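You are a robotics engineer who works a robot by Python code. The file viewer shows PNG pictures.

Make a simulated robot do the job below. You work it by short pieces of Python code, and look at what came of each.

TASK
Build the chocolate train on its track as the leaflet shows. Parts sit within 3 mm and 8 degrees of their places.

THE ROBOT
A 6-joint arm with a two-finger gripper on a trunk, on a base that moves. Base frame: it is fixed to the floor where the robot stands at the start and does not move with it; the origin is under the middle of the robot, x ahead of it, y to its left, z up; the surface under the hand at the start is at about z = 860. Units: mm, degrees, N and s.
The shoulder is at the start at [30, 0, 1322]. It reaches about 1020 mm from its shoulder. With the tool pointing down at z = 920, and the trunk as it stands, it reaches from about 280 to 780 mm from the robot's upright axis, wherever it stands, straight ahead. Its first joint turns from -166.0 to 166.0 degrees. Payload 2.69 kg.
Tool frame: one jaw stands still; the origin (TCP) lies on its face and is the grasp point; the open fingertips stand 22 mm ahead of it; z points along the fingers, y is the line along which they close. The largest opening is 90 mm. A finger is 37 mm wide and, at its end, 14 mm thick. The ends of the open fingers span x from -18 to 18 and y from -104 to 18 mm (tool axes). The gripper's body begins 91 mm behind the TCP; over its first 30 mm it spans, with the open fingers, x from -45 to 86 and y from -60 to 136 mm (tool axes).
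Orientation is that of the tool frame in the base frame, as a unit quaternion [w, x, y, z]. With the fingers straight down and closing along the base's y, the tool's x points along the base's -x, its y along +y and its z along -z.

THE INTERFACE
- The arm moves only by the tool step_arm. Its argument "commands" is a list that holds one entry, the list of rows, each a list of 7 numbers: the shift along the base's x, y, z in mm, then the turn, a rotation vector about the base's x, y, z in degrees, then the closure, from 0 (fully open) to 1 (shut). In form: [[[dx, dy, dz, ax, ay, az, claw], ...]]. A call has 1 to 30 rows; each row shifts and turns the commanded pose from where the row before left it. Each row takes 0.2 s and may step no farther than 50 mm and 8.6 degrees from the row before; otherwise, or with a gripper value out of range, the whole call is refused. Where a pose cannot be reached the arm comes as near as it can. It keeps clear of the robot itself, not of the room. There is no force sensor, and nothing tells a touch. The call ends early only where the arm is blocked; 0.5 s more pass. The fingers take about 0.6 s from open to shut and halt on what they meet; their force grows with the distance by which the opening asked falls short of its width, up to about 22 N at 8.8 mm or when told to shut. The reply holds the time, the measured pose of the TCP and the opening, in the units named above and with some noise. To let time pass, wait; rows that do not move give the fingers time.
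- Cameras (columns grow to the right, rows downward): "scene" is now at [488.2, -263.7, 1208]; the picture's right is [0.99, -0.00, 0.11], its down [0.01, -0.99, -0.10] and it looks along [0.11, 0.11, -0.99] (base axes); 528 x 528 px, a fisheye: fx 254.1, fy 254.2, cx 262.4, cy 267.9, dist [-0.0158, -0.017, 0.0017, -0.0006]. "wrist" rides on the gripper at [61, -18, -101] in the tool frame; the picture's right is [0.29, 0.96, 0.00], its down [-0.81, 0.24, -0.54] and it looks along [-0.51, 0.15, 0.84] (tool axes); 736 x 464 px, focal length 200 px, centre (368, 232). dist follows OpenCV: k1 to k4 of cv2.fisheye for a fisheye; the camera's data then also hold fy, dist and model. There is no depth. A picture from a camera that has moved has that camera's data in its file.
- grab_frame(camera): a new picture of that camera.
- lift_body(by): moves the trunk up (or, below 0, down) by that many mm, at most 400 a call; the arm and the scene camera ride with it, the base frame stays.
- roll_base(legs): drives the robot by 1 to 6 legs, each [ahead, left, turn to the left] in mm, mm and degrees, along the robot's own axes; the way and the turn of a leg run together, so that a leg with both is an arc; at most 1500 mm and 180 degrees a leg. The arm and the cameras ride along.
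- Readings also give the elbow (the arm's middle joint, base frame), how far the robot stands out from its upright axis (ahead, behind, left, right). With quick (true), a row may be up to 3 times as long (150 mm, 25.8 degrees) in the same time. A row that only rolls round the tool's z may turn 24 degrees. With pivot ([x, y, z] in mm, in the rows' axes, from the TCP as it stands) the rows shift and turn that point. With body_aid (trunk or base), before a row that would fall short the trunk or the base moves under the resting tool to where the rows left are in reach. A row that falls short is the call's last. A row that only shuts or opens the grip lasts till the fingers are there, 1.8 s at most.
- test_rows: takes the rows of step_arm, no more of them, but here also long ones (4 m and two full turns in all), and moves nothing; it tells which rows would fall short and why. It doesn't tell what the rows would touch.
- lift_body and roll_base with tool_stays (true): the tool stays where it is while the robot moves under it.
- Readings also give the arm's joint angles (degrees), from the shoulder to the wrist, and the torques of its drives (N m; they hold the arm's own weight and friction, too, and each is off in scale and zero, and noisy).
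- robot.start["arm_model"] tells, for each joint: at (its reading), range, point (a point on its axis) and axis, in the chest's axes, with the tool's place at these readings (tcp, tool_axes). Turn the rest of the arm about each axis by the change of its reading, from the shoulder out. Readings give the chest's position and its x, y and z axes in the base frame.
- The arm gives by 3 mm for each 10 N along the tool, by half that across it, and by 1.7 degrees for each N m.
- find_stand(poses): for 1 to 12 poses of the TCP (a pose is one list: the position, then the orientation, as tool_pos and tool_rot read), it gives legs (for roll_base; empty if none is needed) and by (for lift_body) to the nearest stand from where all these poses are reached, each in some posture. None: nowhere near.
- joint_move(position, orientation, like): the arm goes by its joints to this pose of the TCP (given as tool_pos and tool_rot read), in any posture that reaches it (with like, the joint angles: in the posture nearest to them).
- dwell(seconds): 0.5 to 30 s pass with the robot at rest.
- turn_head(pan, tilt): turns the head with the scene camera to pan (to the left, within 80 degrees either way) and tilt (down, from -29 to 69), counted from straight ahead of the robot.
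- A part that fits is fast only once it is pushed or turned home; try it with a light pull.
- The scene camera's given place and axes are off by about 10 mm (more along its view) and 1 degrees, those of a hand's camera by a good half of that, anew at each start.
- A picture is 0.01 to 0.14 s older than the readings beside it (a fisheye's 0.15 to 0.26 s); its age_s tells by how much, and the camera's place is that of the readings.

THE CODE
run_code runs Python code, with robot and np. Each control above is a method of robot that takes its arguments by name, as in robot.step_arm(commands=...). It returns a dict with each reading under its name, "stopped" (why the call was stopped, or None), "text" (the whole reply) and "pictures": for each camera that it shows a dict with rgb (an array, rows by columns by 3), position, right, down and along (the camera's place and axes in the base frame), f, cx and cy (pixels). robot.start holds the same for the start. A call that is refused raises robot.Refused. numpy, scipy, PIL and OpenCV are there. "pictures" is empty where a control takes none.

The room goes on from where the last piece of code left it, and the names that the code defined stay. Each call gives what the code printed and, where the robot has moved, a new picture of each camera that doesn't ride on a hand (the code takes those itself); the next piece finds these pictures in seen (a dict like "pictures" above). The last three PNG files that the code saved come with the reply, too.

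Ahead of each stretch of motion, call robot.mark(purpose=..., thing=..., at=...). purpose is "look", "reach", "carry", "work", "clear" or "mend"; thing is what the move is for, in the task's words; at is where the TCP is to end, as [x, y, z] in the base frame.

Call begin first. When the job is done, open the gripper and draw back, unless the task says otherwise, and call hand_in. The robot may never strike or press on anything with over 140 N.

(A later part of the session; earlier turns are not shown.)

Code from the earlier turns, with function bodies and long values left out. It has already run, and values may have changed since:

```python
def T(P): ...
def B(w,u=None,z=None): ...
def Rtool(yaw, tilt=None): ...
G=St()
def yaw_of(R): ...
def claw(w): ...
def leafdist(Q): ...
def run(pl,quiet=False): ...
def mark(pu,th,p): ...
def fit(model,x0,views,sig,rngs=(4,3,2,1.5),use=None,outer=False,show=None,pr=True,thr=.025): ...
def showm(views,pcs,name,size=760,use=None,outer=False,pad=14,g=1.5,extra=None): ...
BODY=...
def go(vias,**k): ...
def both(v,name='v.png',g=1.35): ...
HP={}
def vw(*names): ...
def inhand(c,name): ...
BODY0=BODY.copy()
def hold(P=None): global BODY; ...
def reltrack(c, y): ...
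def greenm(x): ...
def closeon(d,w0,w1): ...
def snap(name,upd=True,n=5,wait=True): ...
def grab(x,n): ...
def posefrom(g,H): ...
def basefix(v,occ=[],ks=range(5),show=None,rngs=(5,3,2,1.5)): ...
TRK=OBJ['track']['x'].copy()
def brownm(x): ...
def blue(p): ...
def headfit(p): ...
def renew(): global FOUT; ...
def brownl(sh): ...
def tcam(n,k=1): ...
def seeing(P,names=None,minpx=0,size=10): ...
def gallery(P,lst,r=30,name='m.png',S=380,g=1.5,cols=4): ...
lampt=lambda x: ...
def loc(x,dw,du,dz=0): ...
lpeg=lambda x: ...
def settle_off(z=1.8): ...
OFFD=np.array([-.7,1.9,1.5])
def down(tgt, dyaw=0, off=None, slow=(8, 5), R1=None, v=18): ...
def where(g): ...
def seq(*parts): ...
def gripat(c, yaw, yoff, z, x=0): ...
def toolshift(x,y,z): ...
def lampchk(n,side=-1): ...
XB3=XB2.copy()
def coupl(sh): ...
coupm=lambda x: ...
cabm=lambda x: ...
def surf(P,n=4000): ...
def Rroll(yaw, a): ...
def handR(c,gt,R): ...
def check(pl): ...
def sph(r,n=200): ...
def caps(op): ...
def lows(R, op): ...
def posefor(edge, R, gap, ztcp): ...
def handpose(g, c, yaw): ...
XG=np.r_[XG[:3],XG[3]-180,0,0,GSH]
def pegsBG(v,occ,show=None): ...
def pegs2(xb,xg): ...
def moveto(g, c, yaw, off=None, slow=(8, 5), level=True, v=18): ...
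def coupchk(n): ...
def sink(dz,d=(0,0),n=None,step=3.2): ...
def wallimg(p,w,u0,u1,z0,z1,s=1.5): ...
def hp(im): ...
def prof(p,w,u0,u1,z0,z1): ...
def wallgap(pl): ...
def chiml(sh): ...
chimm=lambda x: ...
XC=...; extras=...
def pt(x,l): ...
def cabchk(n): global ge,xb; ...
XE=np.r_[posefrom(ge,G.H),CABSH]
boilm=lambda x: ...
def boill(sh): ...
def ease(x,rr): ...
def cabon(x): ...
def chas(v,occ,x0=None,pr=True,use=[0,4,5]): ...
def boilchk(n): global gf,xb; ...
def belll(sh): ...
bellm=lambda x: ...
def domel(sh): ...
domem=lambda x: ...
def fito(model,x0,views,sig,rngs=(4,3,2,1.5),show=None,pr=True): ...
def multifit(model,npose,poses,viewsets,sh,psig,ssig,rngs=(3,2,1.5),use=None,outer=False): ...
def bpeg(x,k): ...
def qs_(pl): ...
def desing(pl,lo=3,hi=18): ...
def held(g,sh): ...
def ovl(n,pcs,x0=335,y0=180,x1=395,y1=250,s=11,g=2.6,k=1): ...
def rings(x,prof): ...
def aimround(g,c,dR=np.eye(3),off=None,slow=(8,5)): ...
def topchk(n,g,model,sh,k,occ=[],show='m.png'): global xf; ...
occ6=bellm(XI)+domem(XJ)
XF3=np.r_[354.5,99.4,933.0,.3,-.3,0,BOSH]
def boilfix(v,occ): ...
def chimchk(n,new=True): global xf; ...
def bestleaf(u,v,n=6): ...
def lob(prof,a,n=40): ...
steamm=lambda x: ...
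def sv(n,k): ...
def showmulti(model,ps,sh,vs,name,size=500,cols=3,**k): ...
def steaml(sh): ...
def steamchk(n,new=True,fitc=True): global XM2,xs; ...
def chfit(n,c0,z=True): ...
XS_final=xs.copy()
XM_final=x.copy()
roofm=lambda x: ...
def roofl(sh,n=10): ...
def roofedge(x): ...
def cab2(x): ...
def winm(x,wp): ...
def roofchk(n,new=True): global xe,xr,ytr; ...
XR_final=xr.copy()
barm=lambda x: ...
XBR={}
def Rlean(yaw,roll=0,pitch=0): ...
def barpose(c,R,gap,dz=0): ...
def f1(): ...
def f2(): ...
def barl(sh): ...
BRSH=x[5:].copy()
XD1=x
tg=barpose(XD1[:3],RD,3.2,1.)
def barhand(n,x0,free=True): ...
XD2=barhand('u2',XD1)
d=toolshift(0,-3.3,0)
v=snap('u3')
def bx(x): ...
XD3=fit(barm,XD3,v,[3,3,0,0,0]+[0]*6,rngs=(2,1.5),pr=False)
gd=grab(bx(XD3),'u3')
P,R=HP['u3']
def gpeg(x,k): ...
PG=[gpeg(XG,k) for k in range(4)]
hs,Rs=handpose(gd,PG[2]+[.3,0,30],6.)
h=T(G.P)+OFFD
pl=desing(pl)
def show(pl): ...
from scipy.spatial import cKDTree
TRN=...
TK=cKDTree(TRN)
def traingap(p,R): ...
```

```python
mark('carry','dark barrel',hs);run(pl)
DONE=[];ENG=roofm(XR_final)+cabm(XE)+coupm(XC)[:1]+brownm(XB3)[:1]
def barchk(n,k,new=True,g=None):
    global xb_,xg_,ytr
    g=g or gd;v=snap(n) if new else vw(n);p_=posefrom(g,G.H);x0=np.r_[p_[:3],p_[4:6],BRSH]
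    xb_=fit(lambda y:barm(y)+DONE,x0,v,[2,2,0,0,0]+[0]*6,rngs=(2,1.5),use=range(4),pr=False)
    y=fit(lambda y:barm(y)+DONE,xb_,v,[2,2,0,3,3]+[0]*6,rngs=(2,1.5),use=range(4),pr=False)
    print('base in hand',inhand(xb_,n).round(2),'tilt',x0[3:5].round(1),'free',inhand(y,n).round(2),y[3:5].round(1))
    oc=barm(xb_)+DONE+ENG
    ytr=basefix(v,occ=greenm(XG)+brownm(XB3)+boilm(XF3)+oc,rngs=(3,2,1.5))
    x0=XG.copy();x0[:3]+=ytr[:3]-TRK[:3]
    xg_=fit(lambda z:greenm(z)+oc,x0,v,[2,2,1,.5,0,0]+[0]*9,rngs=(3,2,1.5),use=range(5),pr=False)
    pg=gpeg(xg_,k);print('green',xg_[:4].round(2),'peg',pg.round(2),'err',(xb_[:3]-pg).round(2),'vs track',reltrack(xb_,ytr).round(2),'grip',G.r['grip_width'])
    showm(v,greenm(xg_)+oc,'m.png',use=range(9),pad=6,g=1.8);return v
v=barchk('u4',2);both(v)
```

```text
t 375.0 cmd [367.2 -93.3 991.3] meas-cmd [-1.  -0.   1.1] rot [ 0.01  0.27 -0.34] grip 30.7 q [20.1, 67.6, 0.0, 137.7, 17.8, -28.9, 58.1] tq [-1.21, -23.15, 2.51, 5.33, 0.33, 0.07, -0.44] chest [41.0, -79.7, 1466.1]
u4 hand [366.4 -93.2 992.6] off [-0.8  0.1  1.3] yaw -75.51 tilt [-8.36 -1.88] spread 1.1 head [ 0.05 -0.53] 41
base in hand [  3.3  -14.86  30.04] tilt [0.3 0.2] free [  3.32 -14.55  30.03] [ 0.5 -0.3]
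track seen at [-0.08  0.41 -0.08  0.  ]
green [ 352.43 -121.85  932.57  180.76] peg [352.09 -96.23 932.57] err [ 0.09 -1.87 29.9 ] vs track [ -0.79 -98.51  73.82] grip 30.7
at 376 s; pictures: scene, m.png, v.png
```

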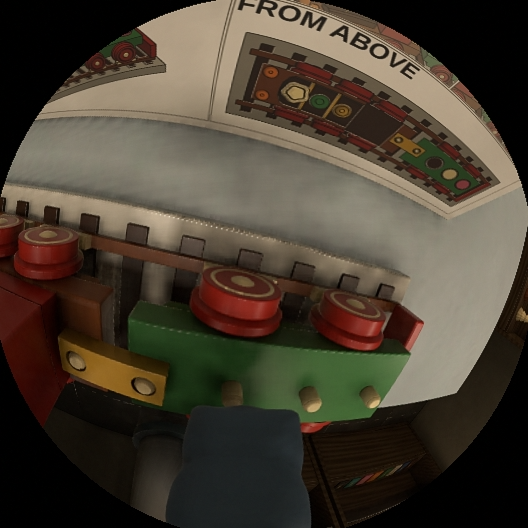

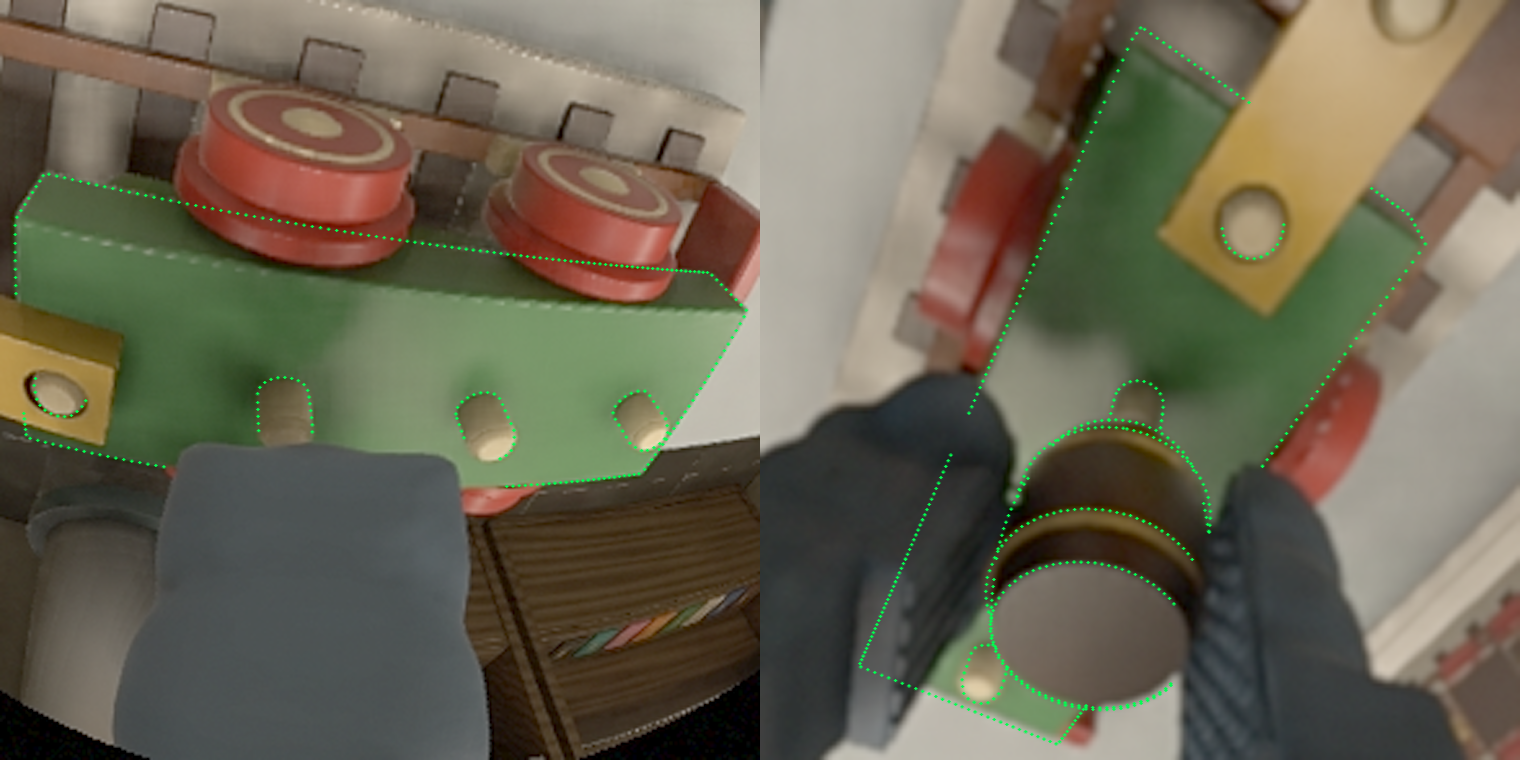

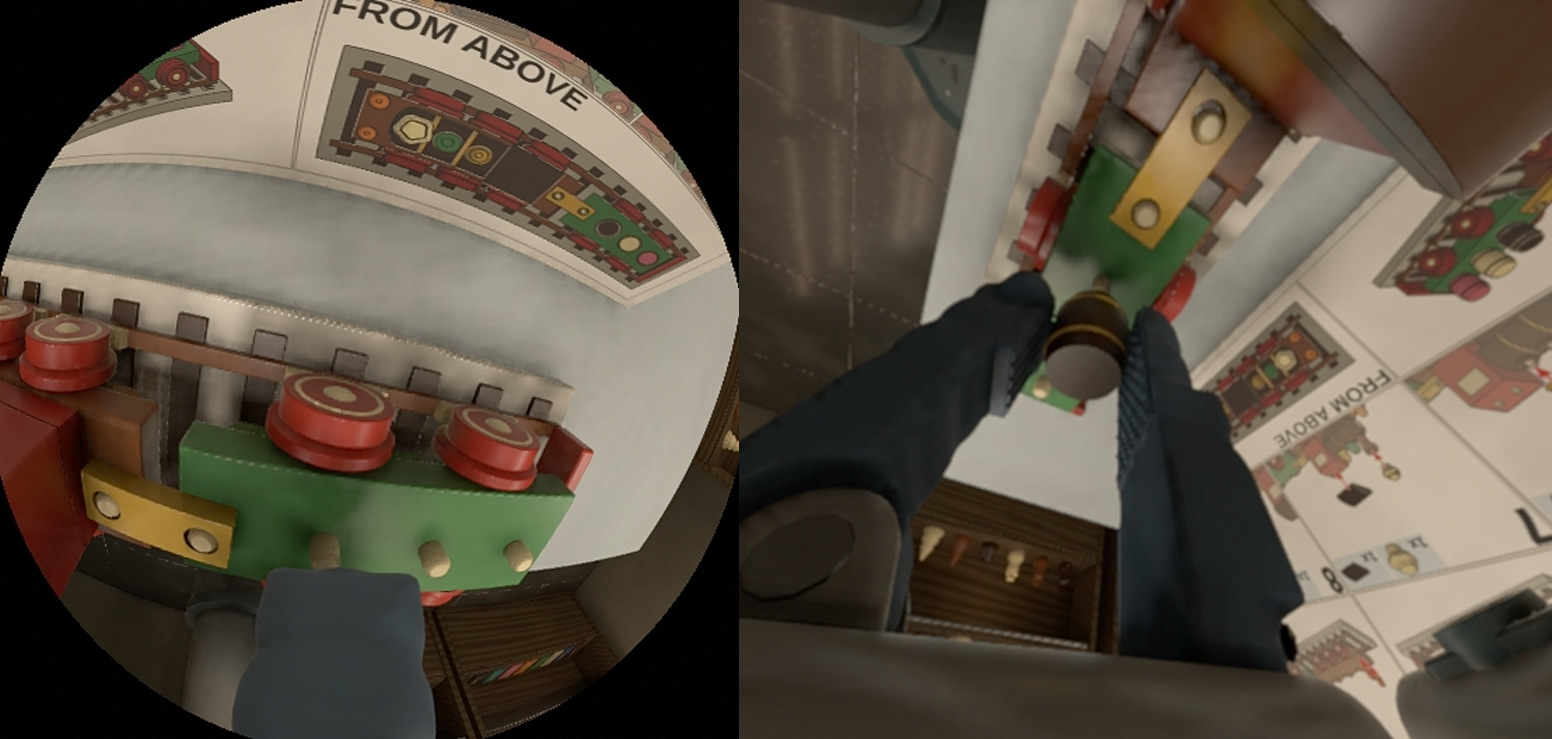

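```python
gd=(np.array([3.3,-14.9,30.05]),gd[1]);pg=gpeg(xg_,2)
hs_=B(*pg)-G.H[1]@gd[0];d,i=TK.query(BODY0@G.H[1].T+hs_);print('gap at seat',d.min().round(1),BODY0[d.argmin()].round(),T(TRN[i[d.argmin()]]).round())
pl=aimround(gd,pg+[.3,-.1,15],off=(-.5,.7,1.3));print(np.round([T(p) for p,R,c in pl],1).tolist())
if check(pl) and d.min()>6:
    mark('carry','dark barrel',T(pl[-1][0]+G.off));run(pl);v=barchk('u5',2)
```

```text
gap at seat 11.3 [ 86.  12. -91.] [ 355.    6. 1029.]
[[367.2, -92.5, 985.9], [367.2, -92.1, 980.7], [367.2, -92.1, 976.4]]
rows 3 hand-leaflet 55 arm axis-leaflet 273 ikerr 0.0 max|q4| 18 q end [ 20.  70. 135.  18. -29.  58.] | every row is in reach
t 377.1 cmd [367.2 -92.1 976.4] meas-cmd [-1.4  1.7  1.1] rot [ 0.01  0.27 -0.34] grip 30.7 q [19.5, 70.1, 0.0, 135.9, 17.6, -29.4, 59.0] tq [-1.32, -22.84, 2.12, 5.25, 0.31, 0.02, -0.43] chest [41.1, -79.5, 1466.1]
u5 hand [366.3 -90.6 977.7] off [-0.8  1.5  1.3] yaw -75.52 tilt [-8.38 -1.88] spread 1.0 head [ 0.07 -0.55] 44
base in hand [  3.32 -14.78  30.05] tilt [0.3 0.2] free [  3.35 -14.55  30.04] [ 0.5 -0.1]
track seen at [ 0.09 -0.15  0.37 -0.02]
green [ 352.55 -122.32  933.01  180.49] peg [352.34 -96.69 933.01] err [-0.18  1.25 14.53] vs track [ -0.89 -95.31  58.43] grip 30.7
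at 378 s; pictures: scene, m.png
```

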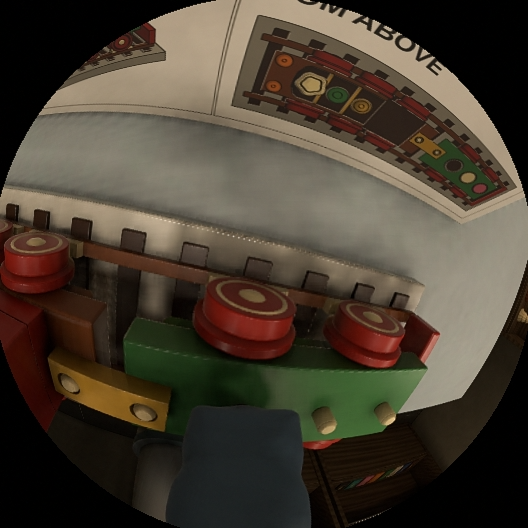

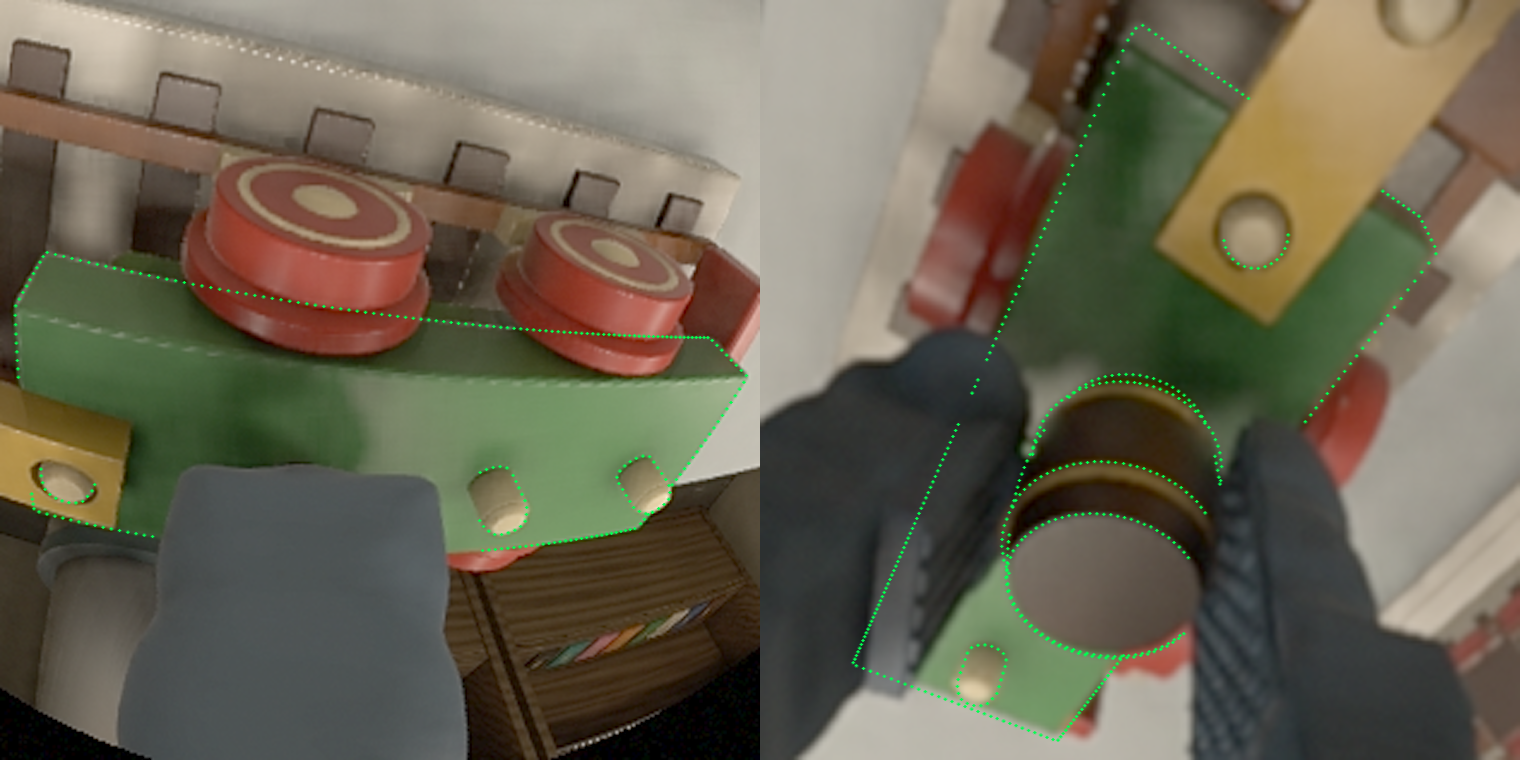

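```python
p=T(G.H[0]);mark('carry','dark barrel',p+[.4,-1.1,-6])
p0=G.P.copy();run([(p0+B(.4,-1.1,-2),G.R,G.c),(p0+B(.4,-1.1,-4),G.R,G.c),(p0+B(.4,-1.1,-6),G.R,G.c)]);v=barchk('u6',2)
```

```text
t 378.4 cmd [367.6 -93.2 970.4] meas-cmd [-0.7 -0.3  1.2] rot [ 0.01  0.27 -0.34] grip 30.7 q [19.8, 71.0, 0.0, 135.1, 17.5, -29.5, 58.9] tq [-2.28, -23.39, 2.19, 4.93, 0.37, -0.11, -0.42] chest [41.0, -79.7, 1466.1]
u6 hand [366.9 -92.  972.1] off [-0.7  1.1  1.7] yaw -75.53 tilt [-8.41 -1.9 ] spread 1.0 head [ 0.07 -0.56] 47
base in hand [  3.37 -14.78  30.04] tilt [0.3 0.2] free [  3.49 -14.76  30.02] [0.5 0.2]
track seen at [-0.01 -0.61  0.58 -0.06]
green [ 352.   -122.81  933.21  180.74] peg [351.67 -97.19 933.21] err [1.05 0.29 8.73] vs track [ -0.05 -96.3   52.63] grip 30.7
at 379 s; pictures: scene, m.png
```

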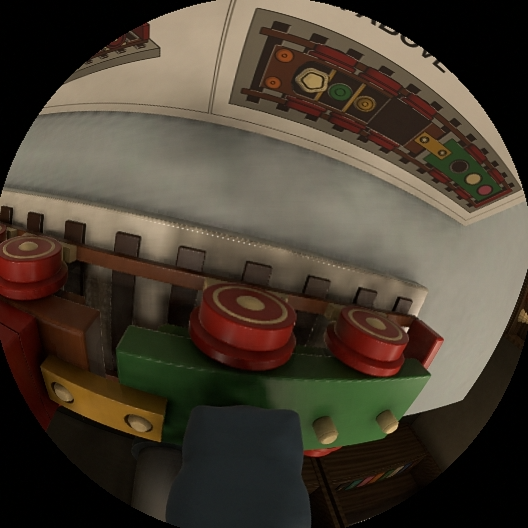

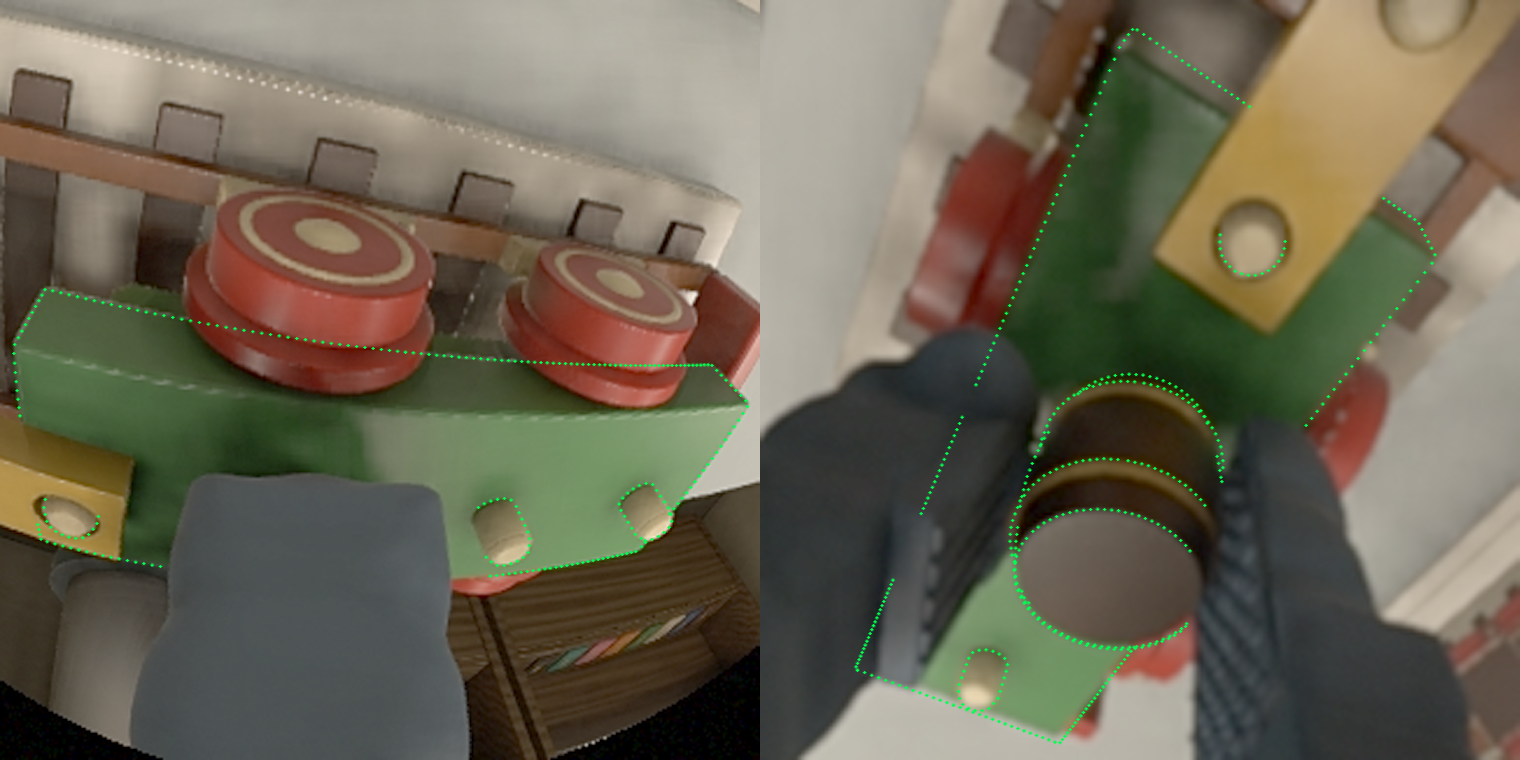

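```python
p=T(G.H[0]);mark('carry','dark barrel',p+[-.4,-.2,-8.3]);sink(8.3,(-.4,-.2),n=3);v=barchk('u7',2)
```

```text
t 379.8 cmd [367.2 -93.4 962.1] meas-cmd [-0.8  0.3  1.2] rot [ 0.01  0.25 -0.5 ] grip 30.7 q [19.7, 72.4, 0.0, 134.1, 17.4, -29.9, 59.1] tq [-1.93, -23.33, 2.39, 5.41, 0.32, 0.15, -0.5] chest [41.0, -79.7, 1466.1]
u7 hand [366.9 -91.8 963.5] off [-0.3  1.6  1.4] yaw -75.53 tilt [-8.36 -1.86] spread 1.1 head [ 0.07 -0.56] 47
base in hand [  3.4  -14.86  30.03] tilt [0.3 0.2] free [  3.57 -15.16  30.01] [0.5 0.8]
track seen at [ 0.19 -0.26  0.75  0.  ]
green [ 352.48 -122.5   933.17  180.58] peg [352.22 -96.87 933.17] err [0.41 0.28 0.22] vs track [ -0.61 -96.34  43.91] grip 30.7
at 380 s; pictures: scene, m.png
```

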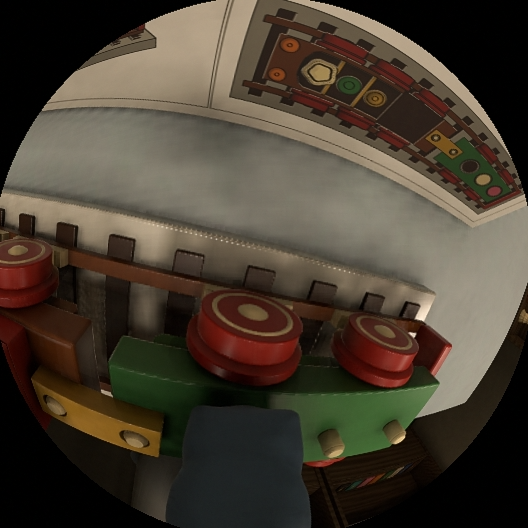

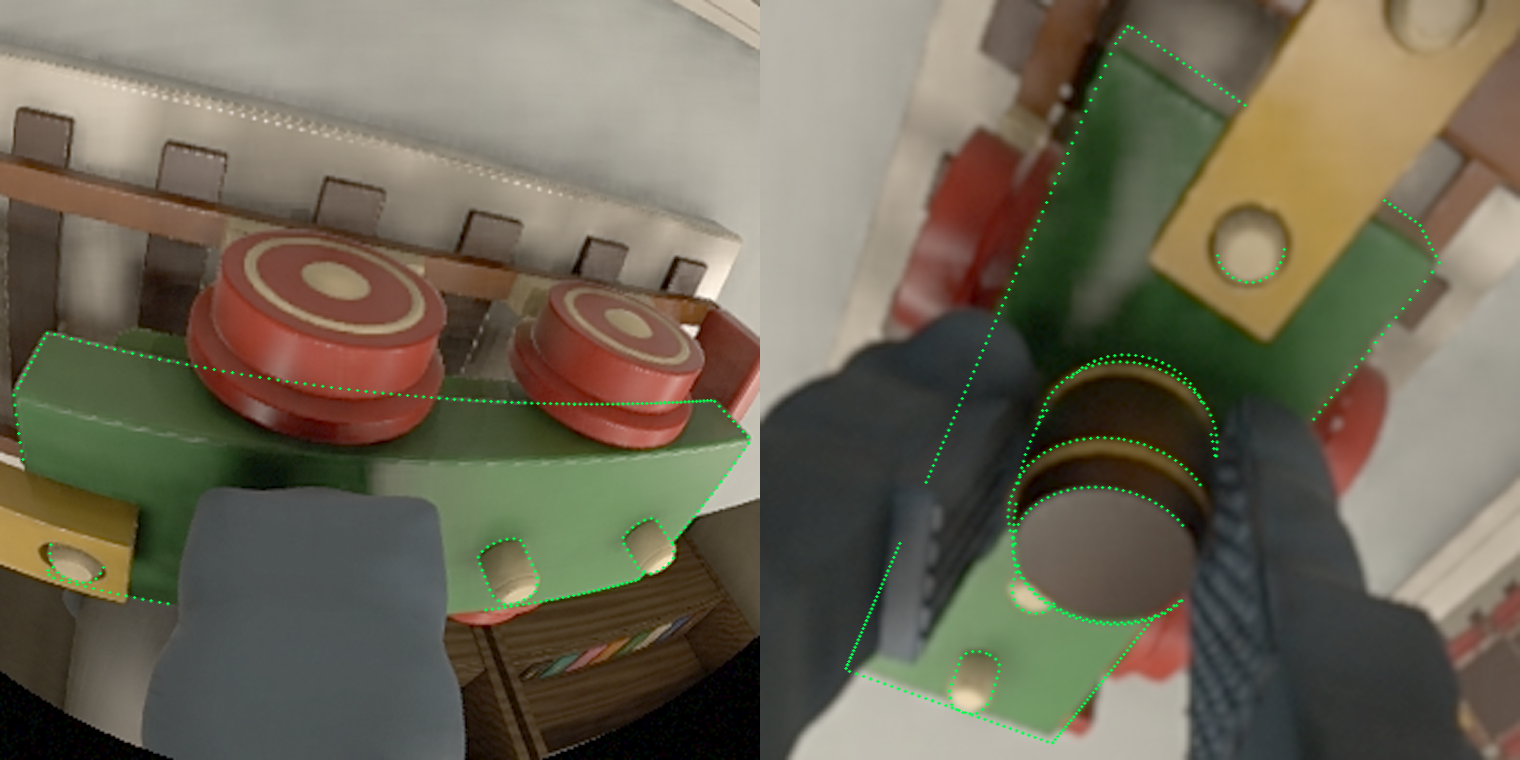

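```python
XD_final=xb_.copy();XD_final[:3]-=ytr[:3]-TRK[:3];DONE=barm(XD_final)[:1];hold(None)
TRN=np.vstack([TRN,surf(DONE[0],800)]);TK=cKDTree(TRN)
RP=Rtool(-90);hv=barpose(XBR['pink'][:3],RP,3.5,1+52);print(hv)
dpad=G.H[1][:,1].copy();dpad[2]=0
def f1(): return [(G.P,G.R,claw(34)),(G.P+dpad*1.2,G.R,claw(39)),(G.P+dpad*2.5,G.R,claw(39))]
def f2():
    G.off=B(*OFFD);h=T(G.P)+OFFD
    return desing(go([(h[0]+1,h[1],1040),(400,-45,1112),(432,215,1112),(hv[0],hv[1],1020),hv],yaw=-90,R1=RP,width=43,yspan=(.12,.5),rspan=(.12,.42),cspan=(.25,.8),rad=50,vstart=(8,14),vend=(18,10)))
o0=G.off.copy();pa,pb=seq(f1,f2);G.off=o0
ok=check(pa+pb);show(pa+pb)
```

```text
[438.09982595 256.02534085 940.6       ]
rows 21 hand-leaflet 45 arm axis-leaflet 208 ikerr 0.0 max|q4| 24 q end [-22.  73. 103.   3.   4. 129.] | every row is in reach
[[367, -93, 962, -75, 0, -9, 34, 47, 1], [368, -93, 962, -75, 0, -9, 39, 46, 1], [370, -93, 962, -75, 0, -9, 39, 45, 1], [370, -93, 971, -75, 0, -9, 39, 50, 2], [370, -93, 993, -75, 0, -9, 39, 60, 1], [373, -89, 1028, -75, 0, -9, 39, 76, 34], [382, -75, 1066, -77, 0, -8, 39, 86, 54], [395, -50, 1096, -80, 0, -3, 39, 89, 54], [405, -12, 1110, -83, 0, 0, 39, 87, 59], [410, 29, 1110, -87, 0, 0, 40, 84, 60], [415, 70, 1110, -90, 0, 0, 40, 82, 44], [420, 111, 1110, -90, 0, 0, 41, 78, 24], [425, 153, 1110, -90, 0, 0, 42, 74, 25], [430, 193, 1105, -90, 0, 0, 43, 67, 44], [435, 225, 1080, -90, 0, 0, 43, 54, 64], [437, 242, 1043, -90, 0, 0, 43, 48, 80], [438, 252, 1003, -90, 0, 0, 43, 48, 67], [439, 254, 973, -90, 0, 0, 43, 50, 62], [439, 254, 957, -90, 0, 0, 43, 50, 62], [439, 254, 947, -90, 0, 0, 43, 50, 62], [439, 254, 939, -90, 0, 0, 43, 50, 62]]
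[[134, 17, -30, 58], [133, 18, -30, 58], [133, 18, -29, 58], [134, 18, -29, 58], [137, 19, -28, 57], [140, 21, -25, 56], [142, 24, -19, 55], [142, 14, -11, 69], [140, 3, -6, 88], [138, -1, -4, 102], [136, -5, -1, 115], [133, 4, 2, 112], [129, 2, 5, 119], [124, 1, 8, 124], [119, 1, 9, 127], [114, 1, 8, 129], [110, 2, 6, 129], [107, 2, 5, 129], [105, 2, 4, 129], [104, 2, 4, 129], [103, 3, 4, 129]]
at 380 s; pictures: scene
```

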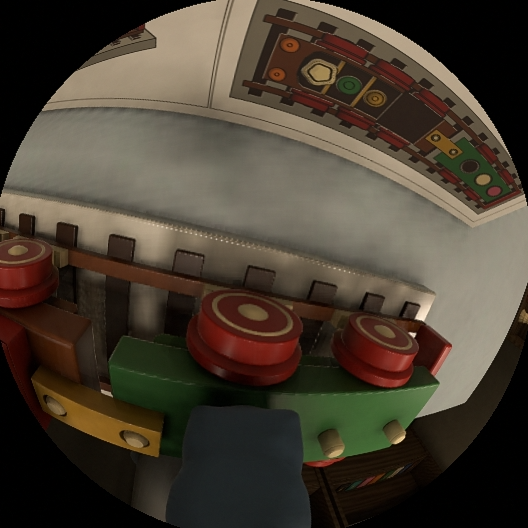

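```python
mark('clear','dark barrel',T(G.H[0]+2.5*dpad));run(pa,quiet=True)
mark('reach','pink barrel',hv);run(pb)
v=snap('p1');XP1=fit(barm,XBR['pink'],v,[3,3,2,0,0]+[0]*6,rngs=(4,3,2,1.5),show='m.png');both(v)
```

```text
t 386.1 cmd [438.8 254.1 939.1] meas-cmd [-0.5  1.4  0. ] rot [ 0.13  0.19 -0.12] grip 42.3 q [-22.4, 72.5, 0.0, 104.0, 3.8, 3.4, 127.4] tq [-1.81, -29.09, 2.06, -0.52, 0.26, 0.11, -0.41] chest [41.8, -76.6, 1465.4]
p1 hand [438.5 255.5 939.7] off [-0.3  1.4  0.6] yaw -90.14 tilt [0.38 0.22] spread 1.0 head [-0.   -0.67] 49
[418.8, 256.2, 858.4, 0.0, 0.0, 13.7, 16.0, 37.4, 15.8, 7.5, 1.9] n [155, 166] med [0.09, 0.11]
at 387 s; pictures: scene, m.png, v.png
```

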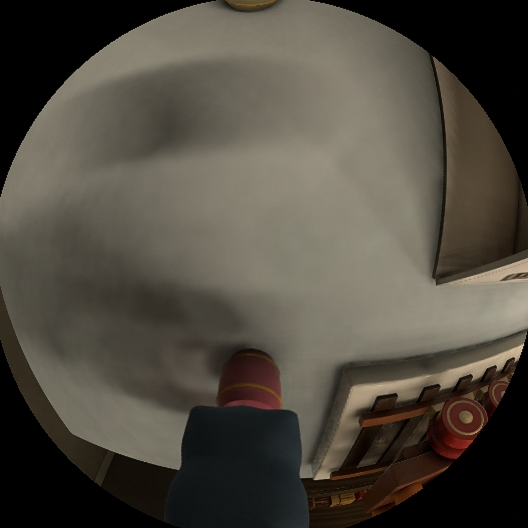

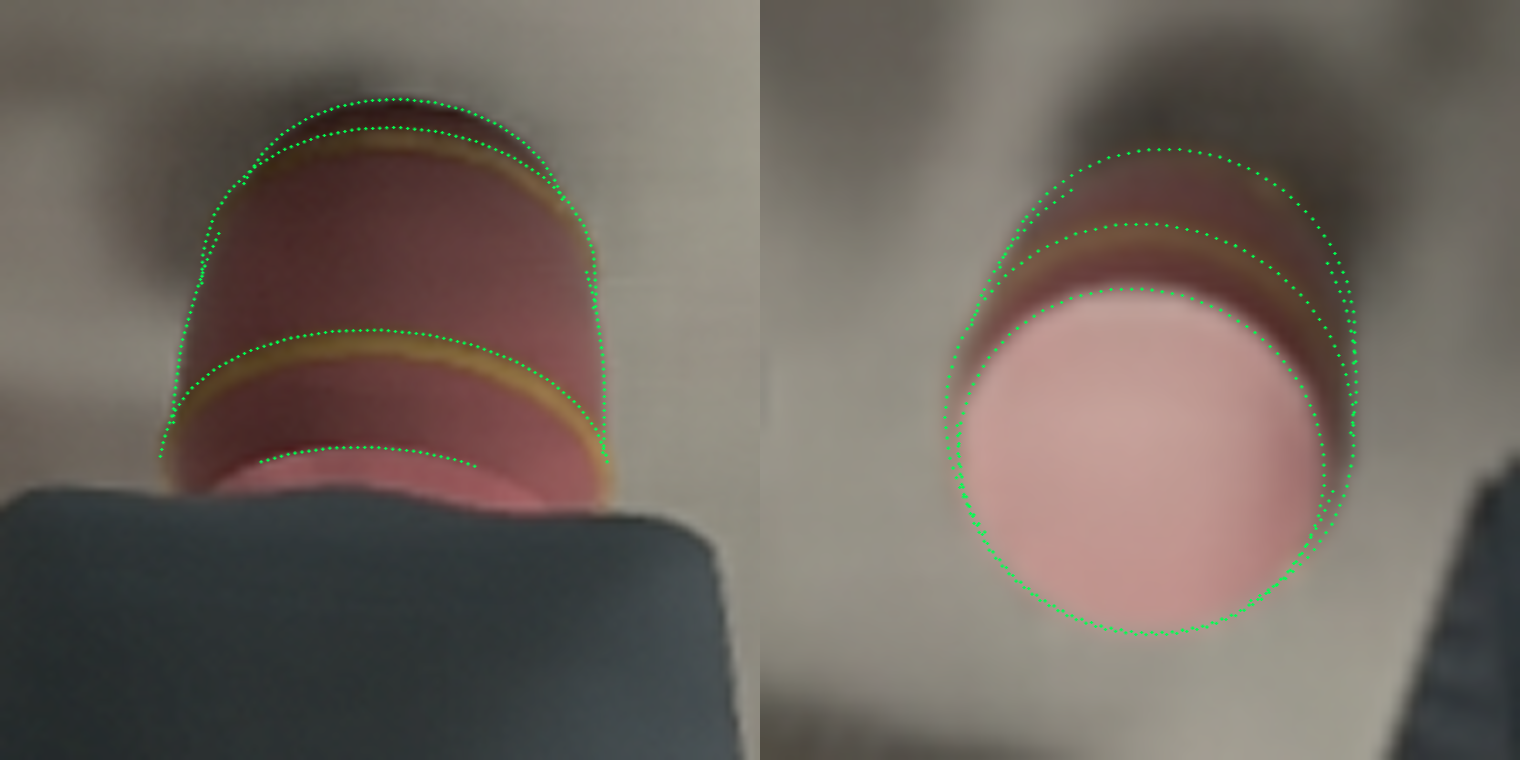

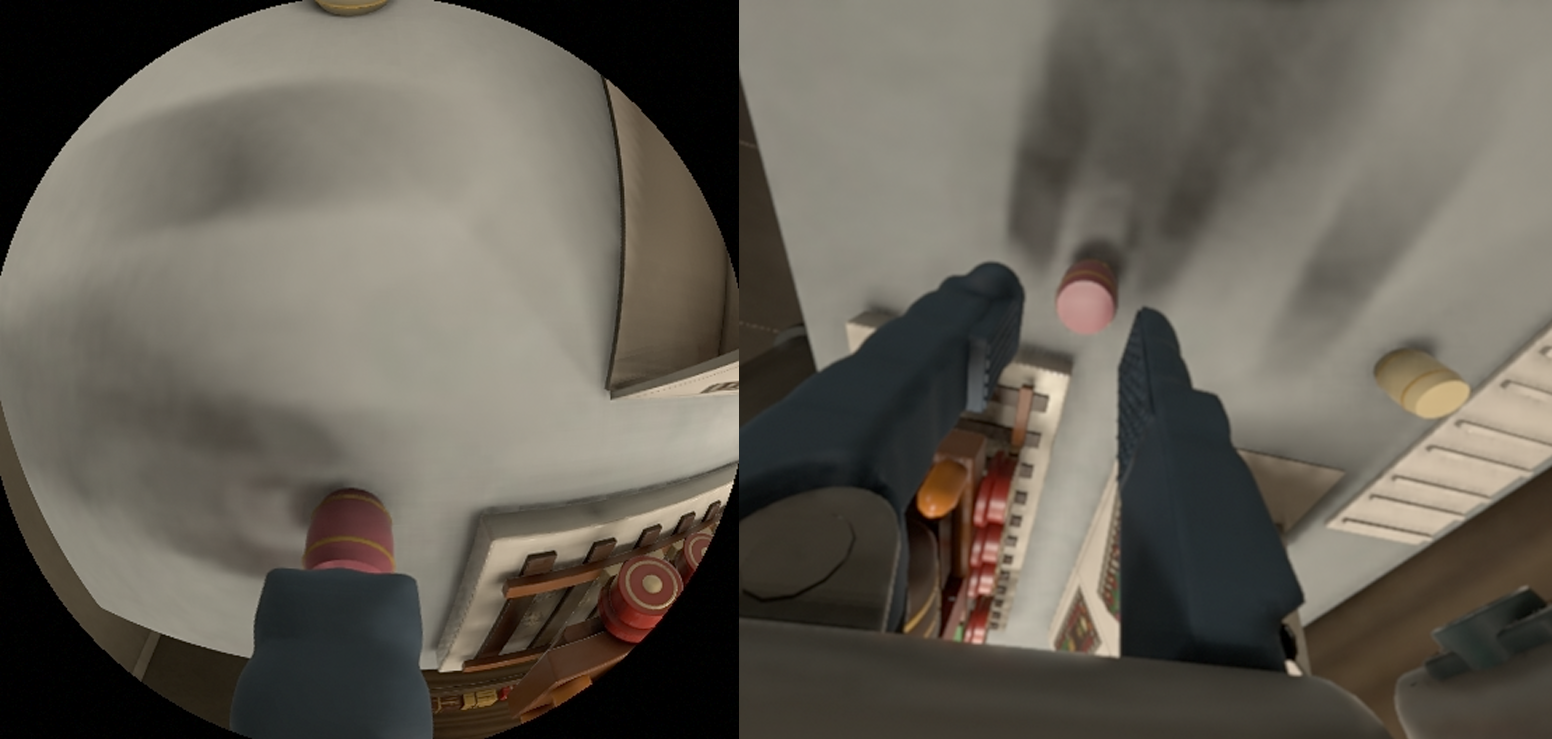

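```python
tg=barpose(XP1[:3],G.H[1],3.2,.6);print(tg)
pl=down(tg,off=(-.4,1.6,1.0),R1=G.R)
if check(pl):
    mark('reach','pink barrel',tg);run(pl);v=snap('p2');XP2=barhand('p2',XP1)
```

```text
[438.11576418 256.12499288 888.03111376]
rows 6 hand-leaflet 50 arm axis-leaflet 186 ikerr 0.0 max|q4| 4 q end [-22.  80.  97.   4.   3. 127.] | every row is in reach
t 388.1 cmd [438.5 254.5 887. ] meas-cmd [-0.7  0.7  1.4] rot [ 0.13  0.19 -0.12] grip 42.3 q [-22.5, 79.7, 0.0, 97.9, 5.3, 2.3, 126.0] tq [-1.89, -30.13, 2.39, -0.01, 0.35, 0.08, -0.52] chest [41.8, -76.4, 1465.3]
p2 hand [438.  255.8 888.4] off [-0.5  1.2  1.4] yaw -90.18 tilt [0.39 0.22] spread 1.5 head [ 0.02 -0.68] 49
fixed [418.8 256.1 858.4] belly in hand [  0.21 -19.11  11.39] free [418.7 256.4 858.3   0.6   0.3] [  0.25 -19.17  11.54]
at 389 s; pictures: scene, m.png
```

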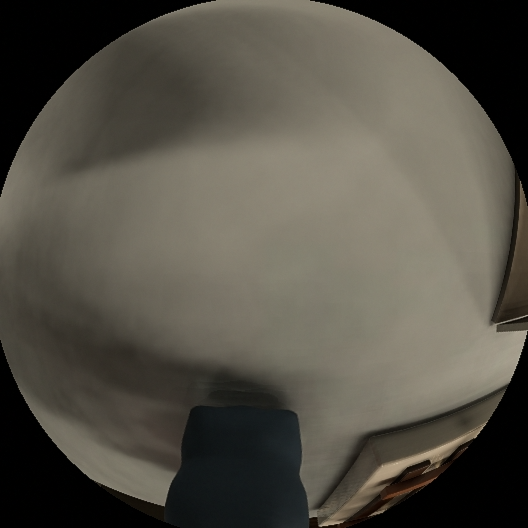

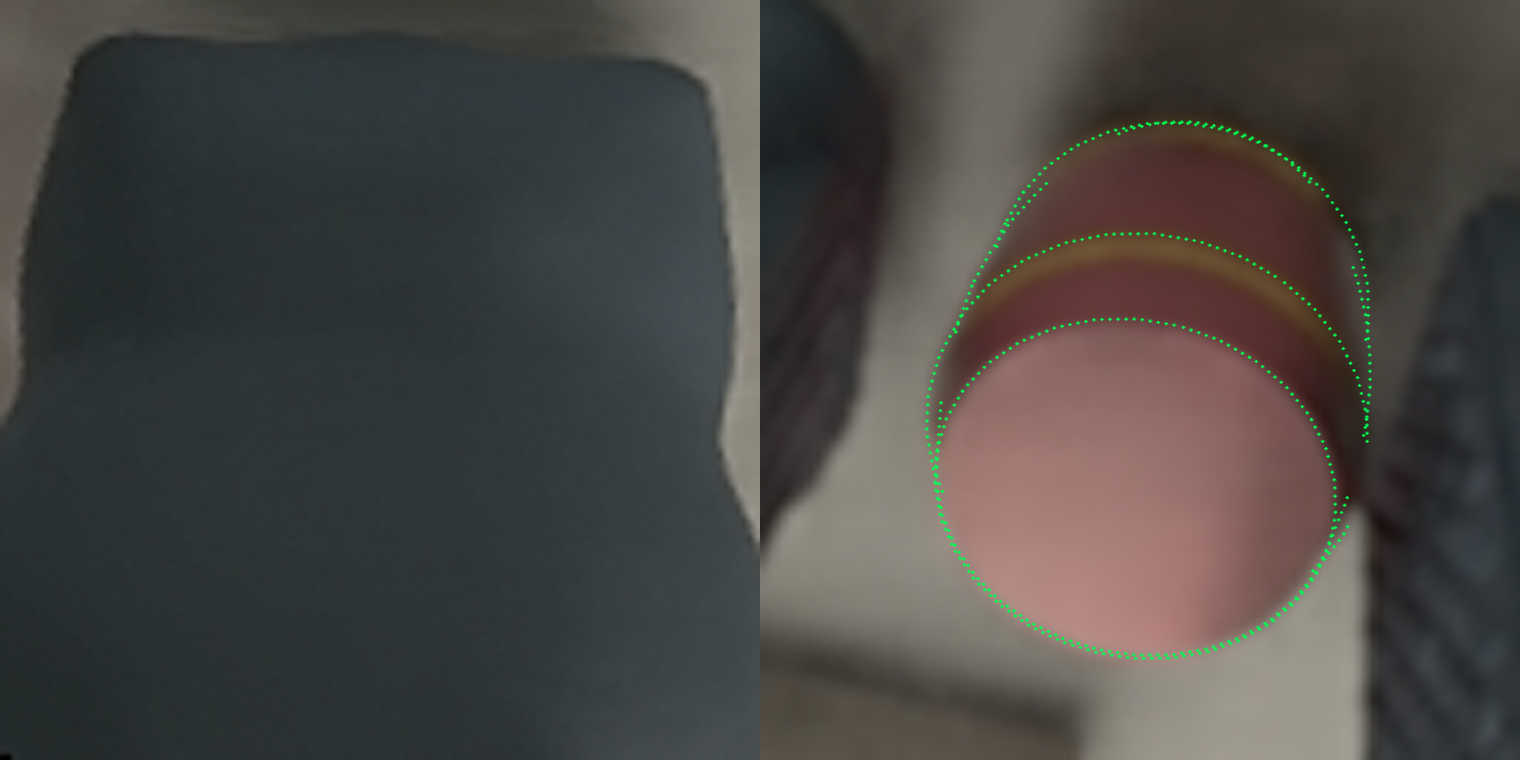

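```python
d=toolshift(0,-3.7,0);d[2]=0
mark('reach','pink barrel',T(G.H[0]+d));closeon(d,39,26)
v=snap('p3');XP3=barhand('p3',XP2);gd=grab(bx(XP3),'p3');print(gd[0].round(2))
P,R=HP['p3'];hold((np.vstack(barm(XP3))[::9]-P)@R)
hs,Rs=handpose(gd,PG[0]+[.3,0,30],0.);print(hs,yaw_of(Rs))
G.off=B(*OFFD);h=T(G.P)+OFFD
pl=go([(h[0],h[1],1020),(434,215,1112),(402,-60,1112),(hs[0],hs[1]+2,1035),hs],yaw=yaw_of(Rs),R1=Rs,yspan=(.6,.9),rspan=(.6,.9),rad=50,vstart=(8,14),vend=(14,8))
pl=desing(pl);ok=check(pl);show(pl)
```

```text
t 389.8 cmd [434.8 254.5 887. ] meas-cmd [-0.   0.4  0.5] rot [-0.03  0.16 -0.12] grip 30.4 q [-22.8, 79.7, 0.0, 98.3, 4.7, 2.0, 126.9] tq [-1.65, -28.84, 2.15, -0.28, 0.32, 0.25, -0.52] chest [41.7, -76.4, 1465.4]
p3 hand [434.8 255.2 887.8] off [0.  0.6 0.8] yaw -90.16 tilt [0.29 0.26] spread 0.9 head [ 0.03 -0.68] 49
fixed [419.7 255.1 858.4] belly in hand [ -0.21 -15.03  10.8 ] free [419.5 255.3 858.3   0.5   0.4] [ -0.16 -15.13  10.88]
[ -0.31 -14.95  29.5 ]
[ 367.95694111 -178.22883719  992.11586577] -90.16169006592146
rows 20 hand-leaflet 49 arm axis-leaflet 193 ikerr 0.1 max|q4| 8 q end [ 44.  66. 132.  -0. -17.  65.] | every row is in reach
[[435, 255, 896, -90, 0, 0, 26, 51, 50], [435, 255, 919, -90, 0, 0, 26, 51, 60], [435, 255, 955, -90, 0, 0, 26, 51, 62], [435, 253, 997, -90, 0, 0, 26, 49, 66], [435, 244, 1038, -90, 0, 0, 26, 49, 80], [435, 227, 1076, -90, 0, 0, 26, 53, 66], [432, 197, 1104, -90, 0, 0, 26, 64, 47], [428, 156, 1110, -90, 0, 0, 26, 71, 26], [423, 114, 1110, -90, 0, 0, 26, 75, 24], [418, 73, 1110, -90, 0, 0, 26, 79, 41], [414, 31, 1110, -90, 0, 0, 26, 83, 56], [409, -10, 1110, -90, 0, 0, 26, 87, 55], [403, -51, 1106, -90, 0, 0, 26, 90, 60], [394, -90, 1091, -90, 0, 0, 26, 90, 76], [385, -124, 1069, -90, 0, 0, 26, 87, 70], [375, -156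, 1046, -90, 0, 0, 26, 83, 57], [370, -174, 1021, -90, 0, 0, 26, 75, 54], [369, -179, 1005, -90, 0, 0, 26, 68, 52], [369, -180, 997, -90, 0, 0, 26, 64, 52], [369, -180, 991, -90, 0, 0, 26, 61, 51]]
[[99, 4, 2, 127], [102, 4, 3, 127], [106, 3, 4, 128], [110, 2, 5, 129], [114, 1, 7, 129], [119, 1, 8, 127], [123, 1, 8, 124], [128, 1, 5, 120], [132, 3, 2, 113], [135, -8, -1, 118], [138, -2, -3, 106], [140, -1, -5, 98], [141, -1, -7, 90], [141, -1, -9, 83], [139, -1, -12, 76], [137, -1, -14, 70], [135, 0, -15, 66], [133, 0, -16, 65], [132, 0, -17, 65], [132, 0, -17, 65]]
at 390 s; pictures: scene, m.png
```

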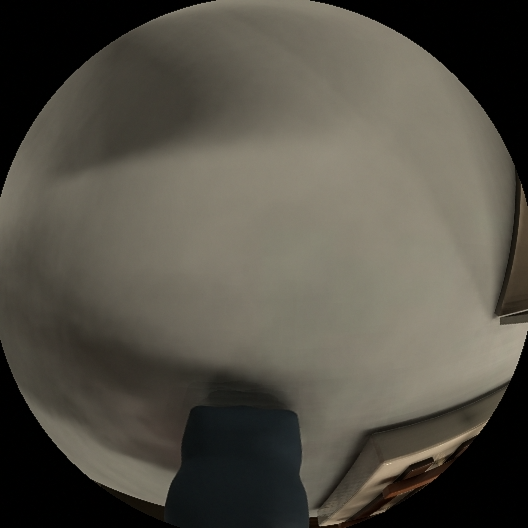

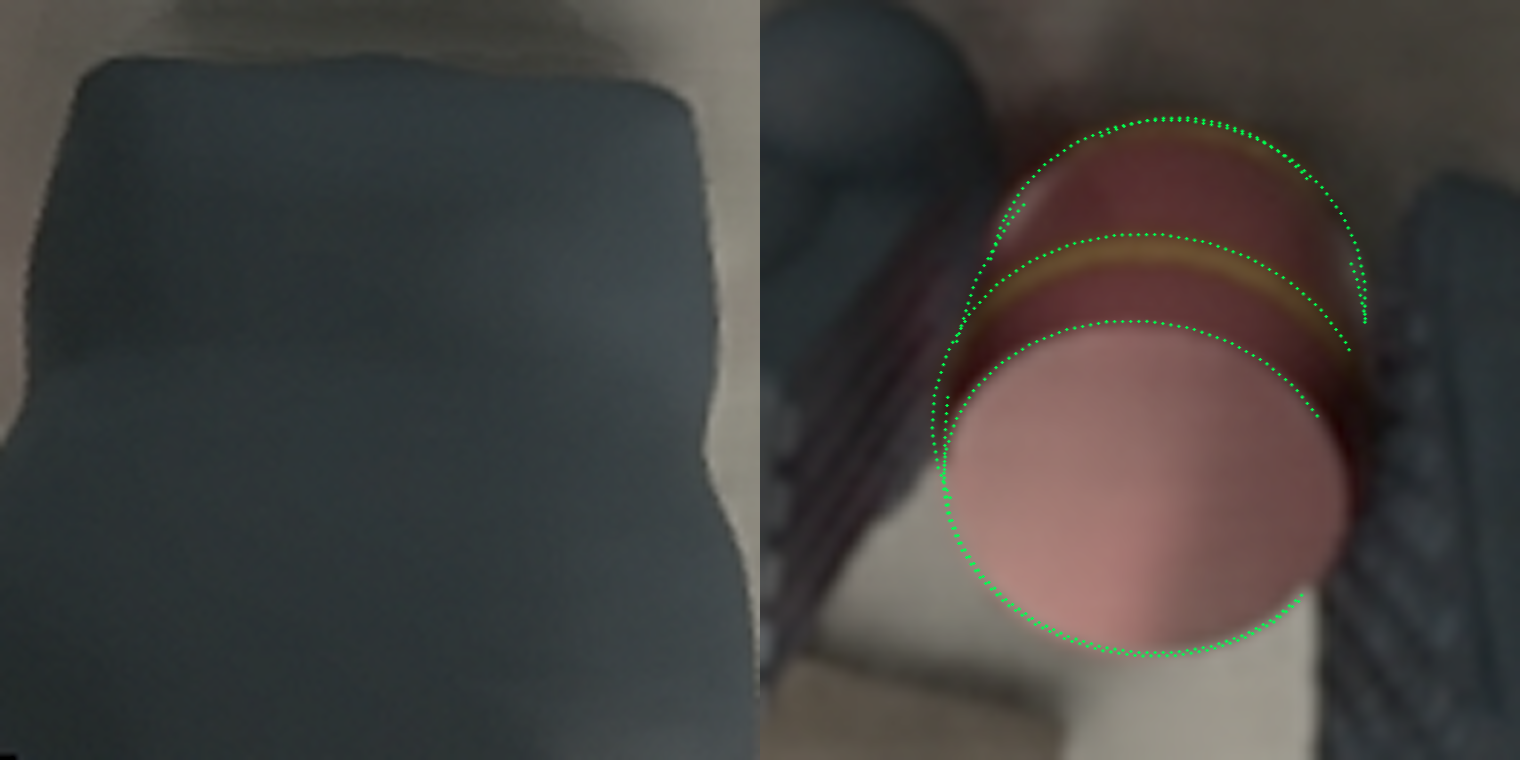

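```python
mark('carry','pink barrel',hs);run(pl);v=barchk('p4',0);both(v)
```

```text
t 395.5 cmd [ 368.7 -180.1  990.6] meas-cmd [-0.4  1.7  1.7] rot [ 0.29  0.16 -0.38] grip 30.4 q [43.6, 65.4, 0.0, 132.6, -1.3, -17.6, 66.9] tq [-1.96, -23.69, 2.38, 3.86, 0.35, 0.15, -0.44] chest [40.5, -81.2, 1466.3]
p4 hand [ 369.5 -178.3  992.3] off [0.8 1.9 1.7] yaw -90.52 tilt [0.85 0.4 ] spread 1.1 head [ 0.02 -0.64] 44
base in hand [ -0.34 -14.82  29.5 ] tilt [0.6 0.1] free [ -0.32 -14.75  29.5 ] [0.6 0. ]
track seen at [-1.32  0.88 -0.24  0.23]
green [ 352.45 -122.02  932.5   180.49] peg [ 352.93 -177.95  932.5 ] err [ 1.51 -0.09 30.41] vs track [   1.81 -178.91   74.43] grip 30.4
at 396 s; pictures: scene, m.png, v.png
```

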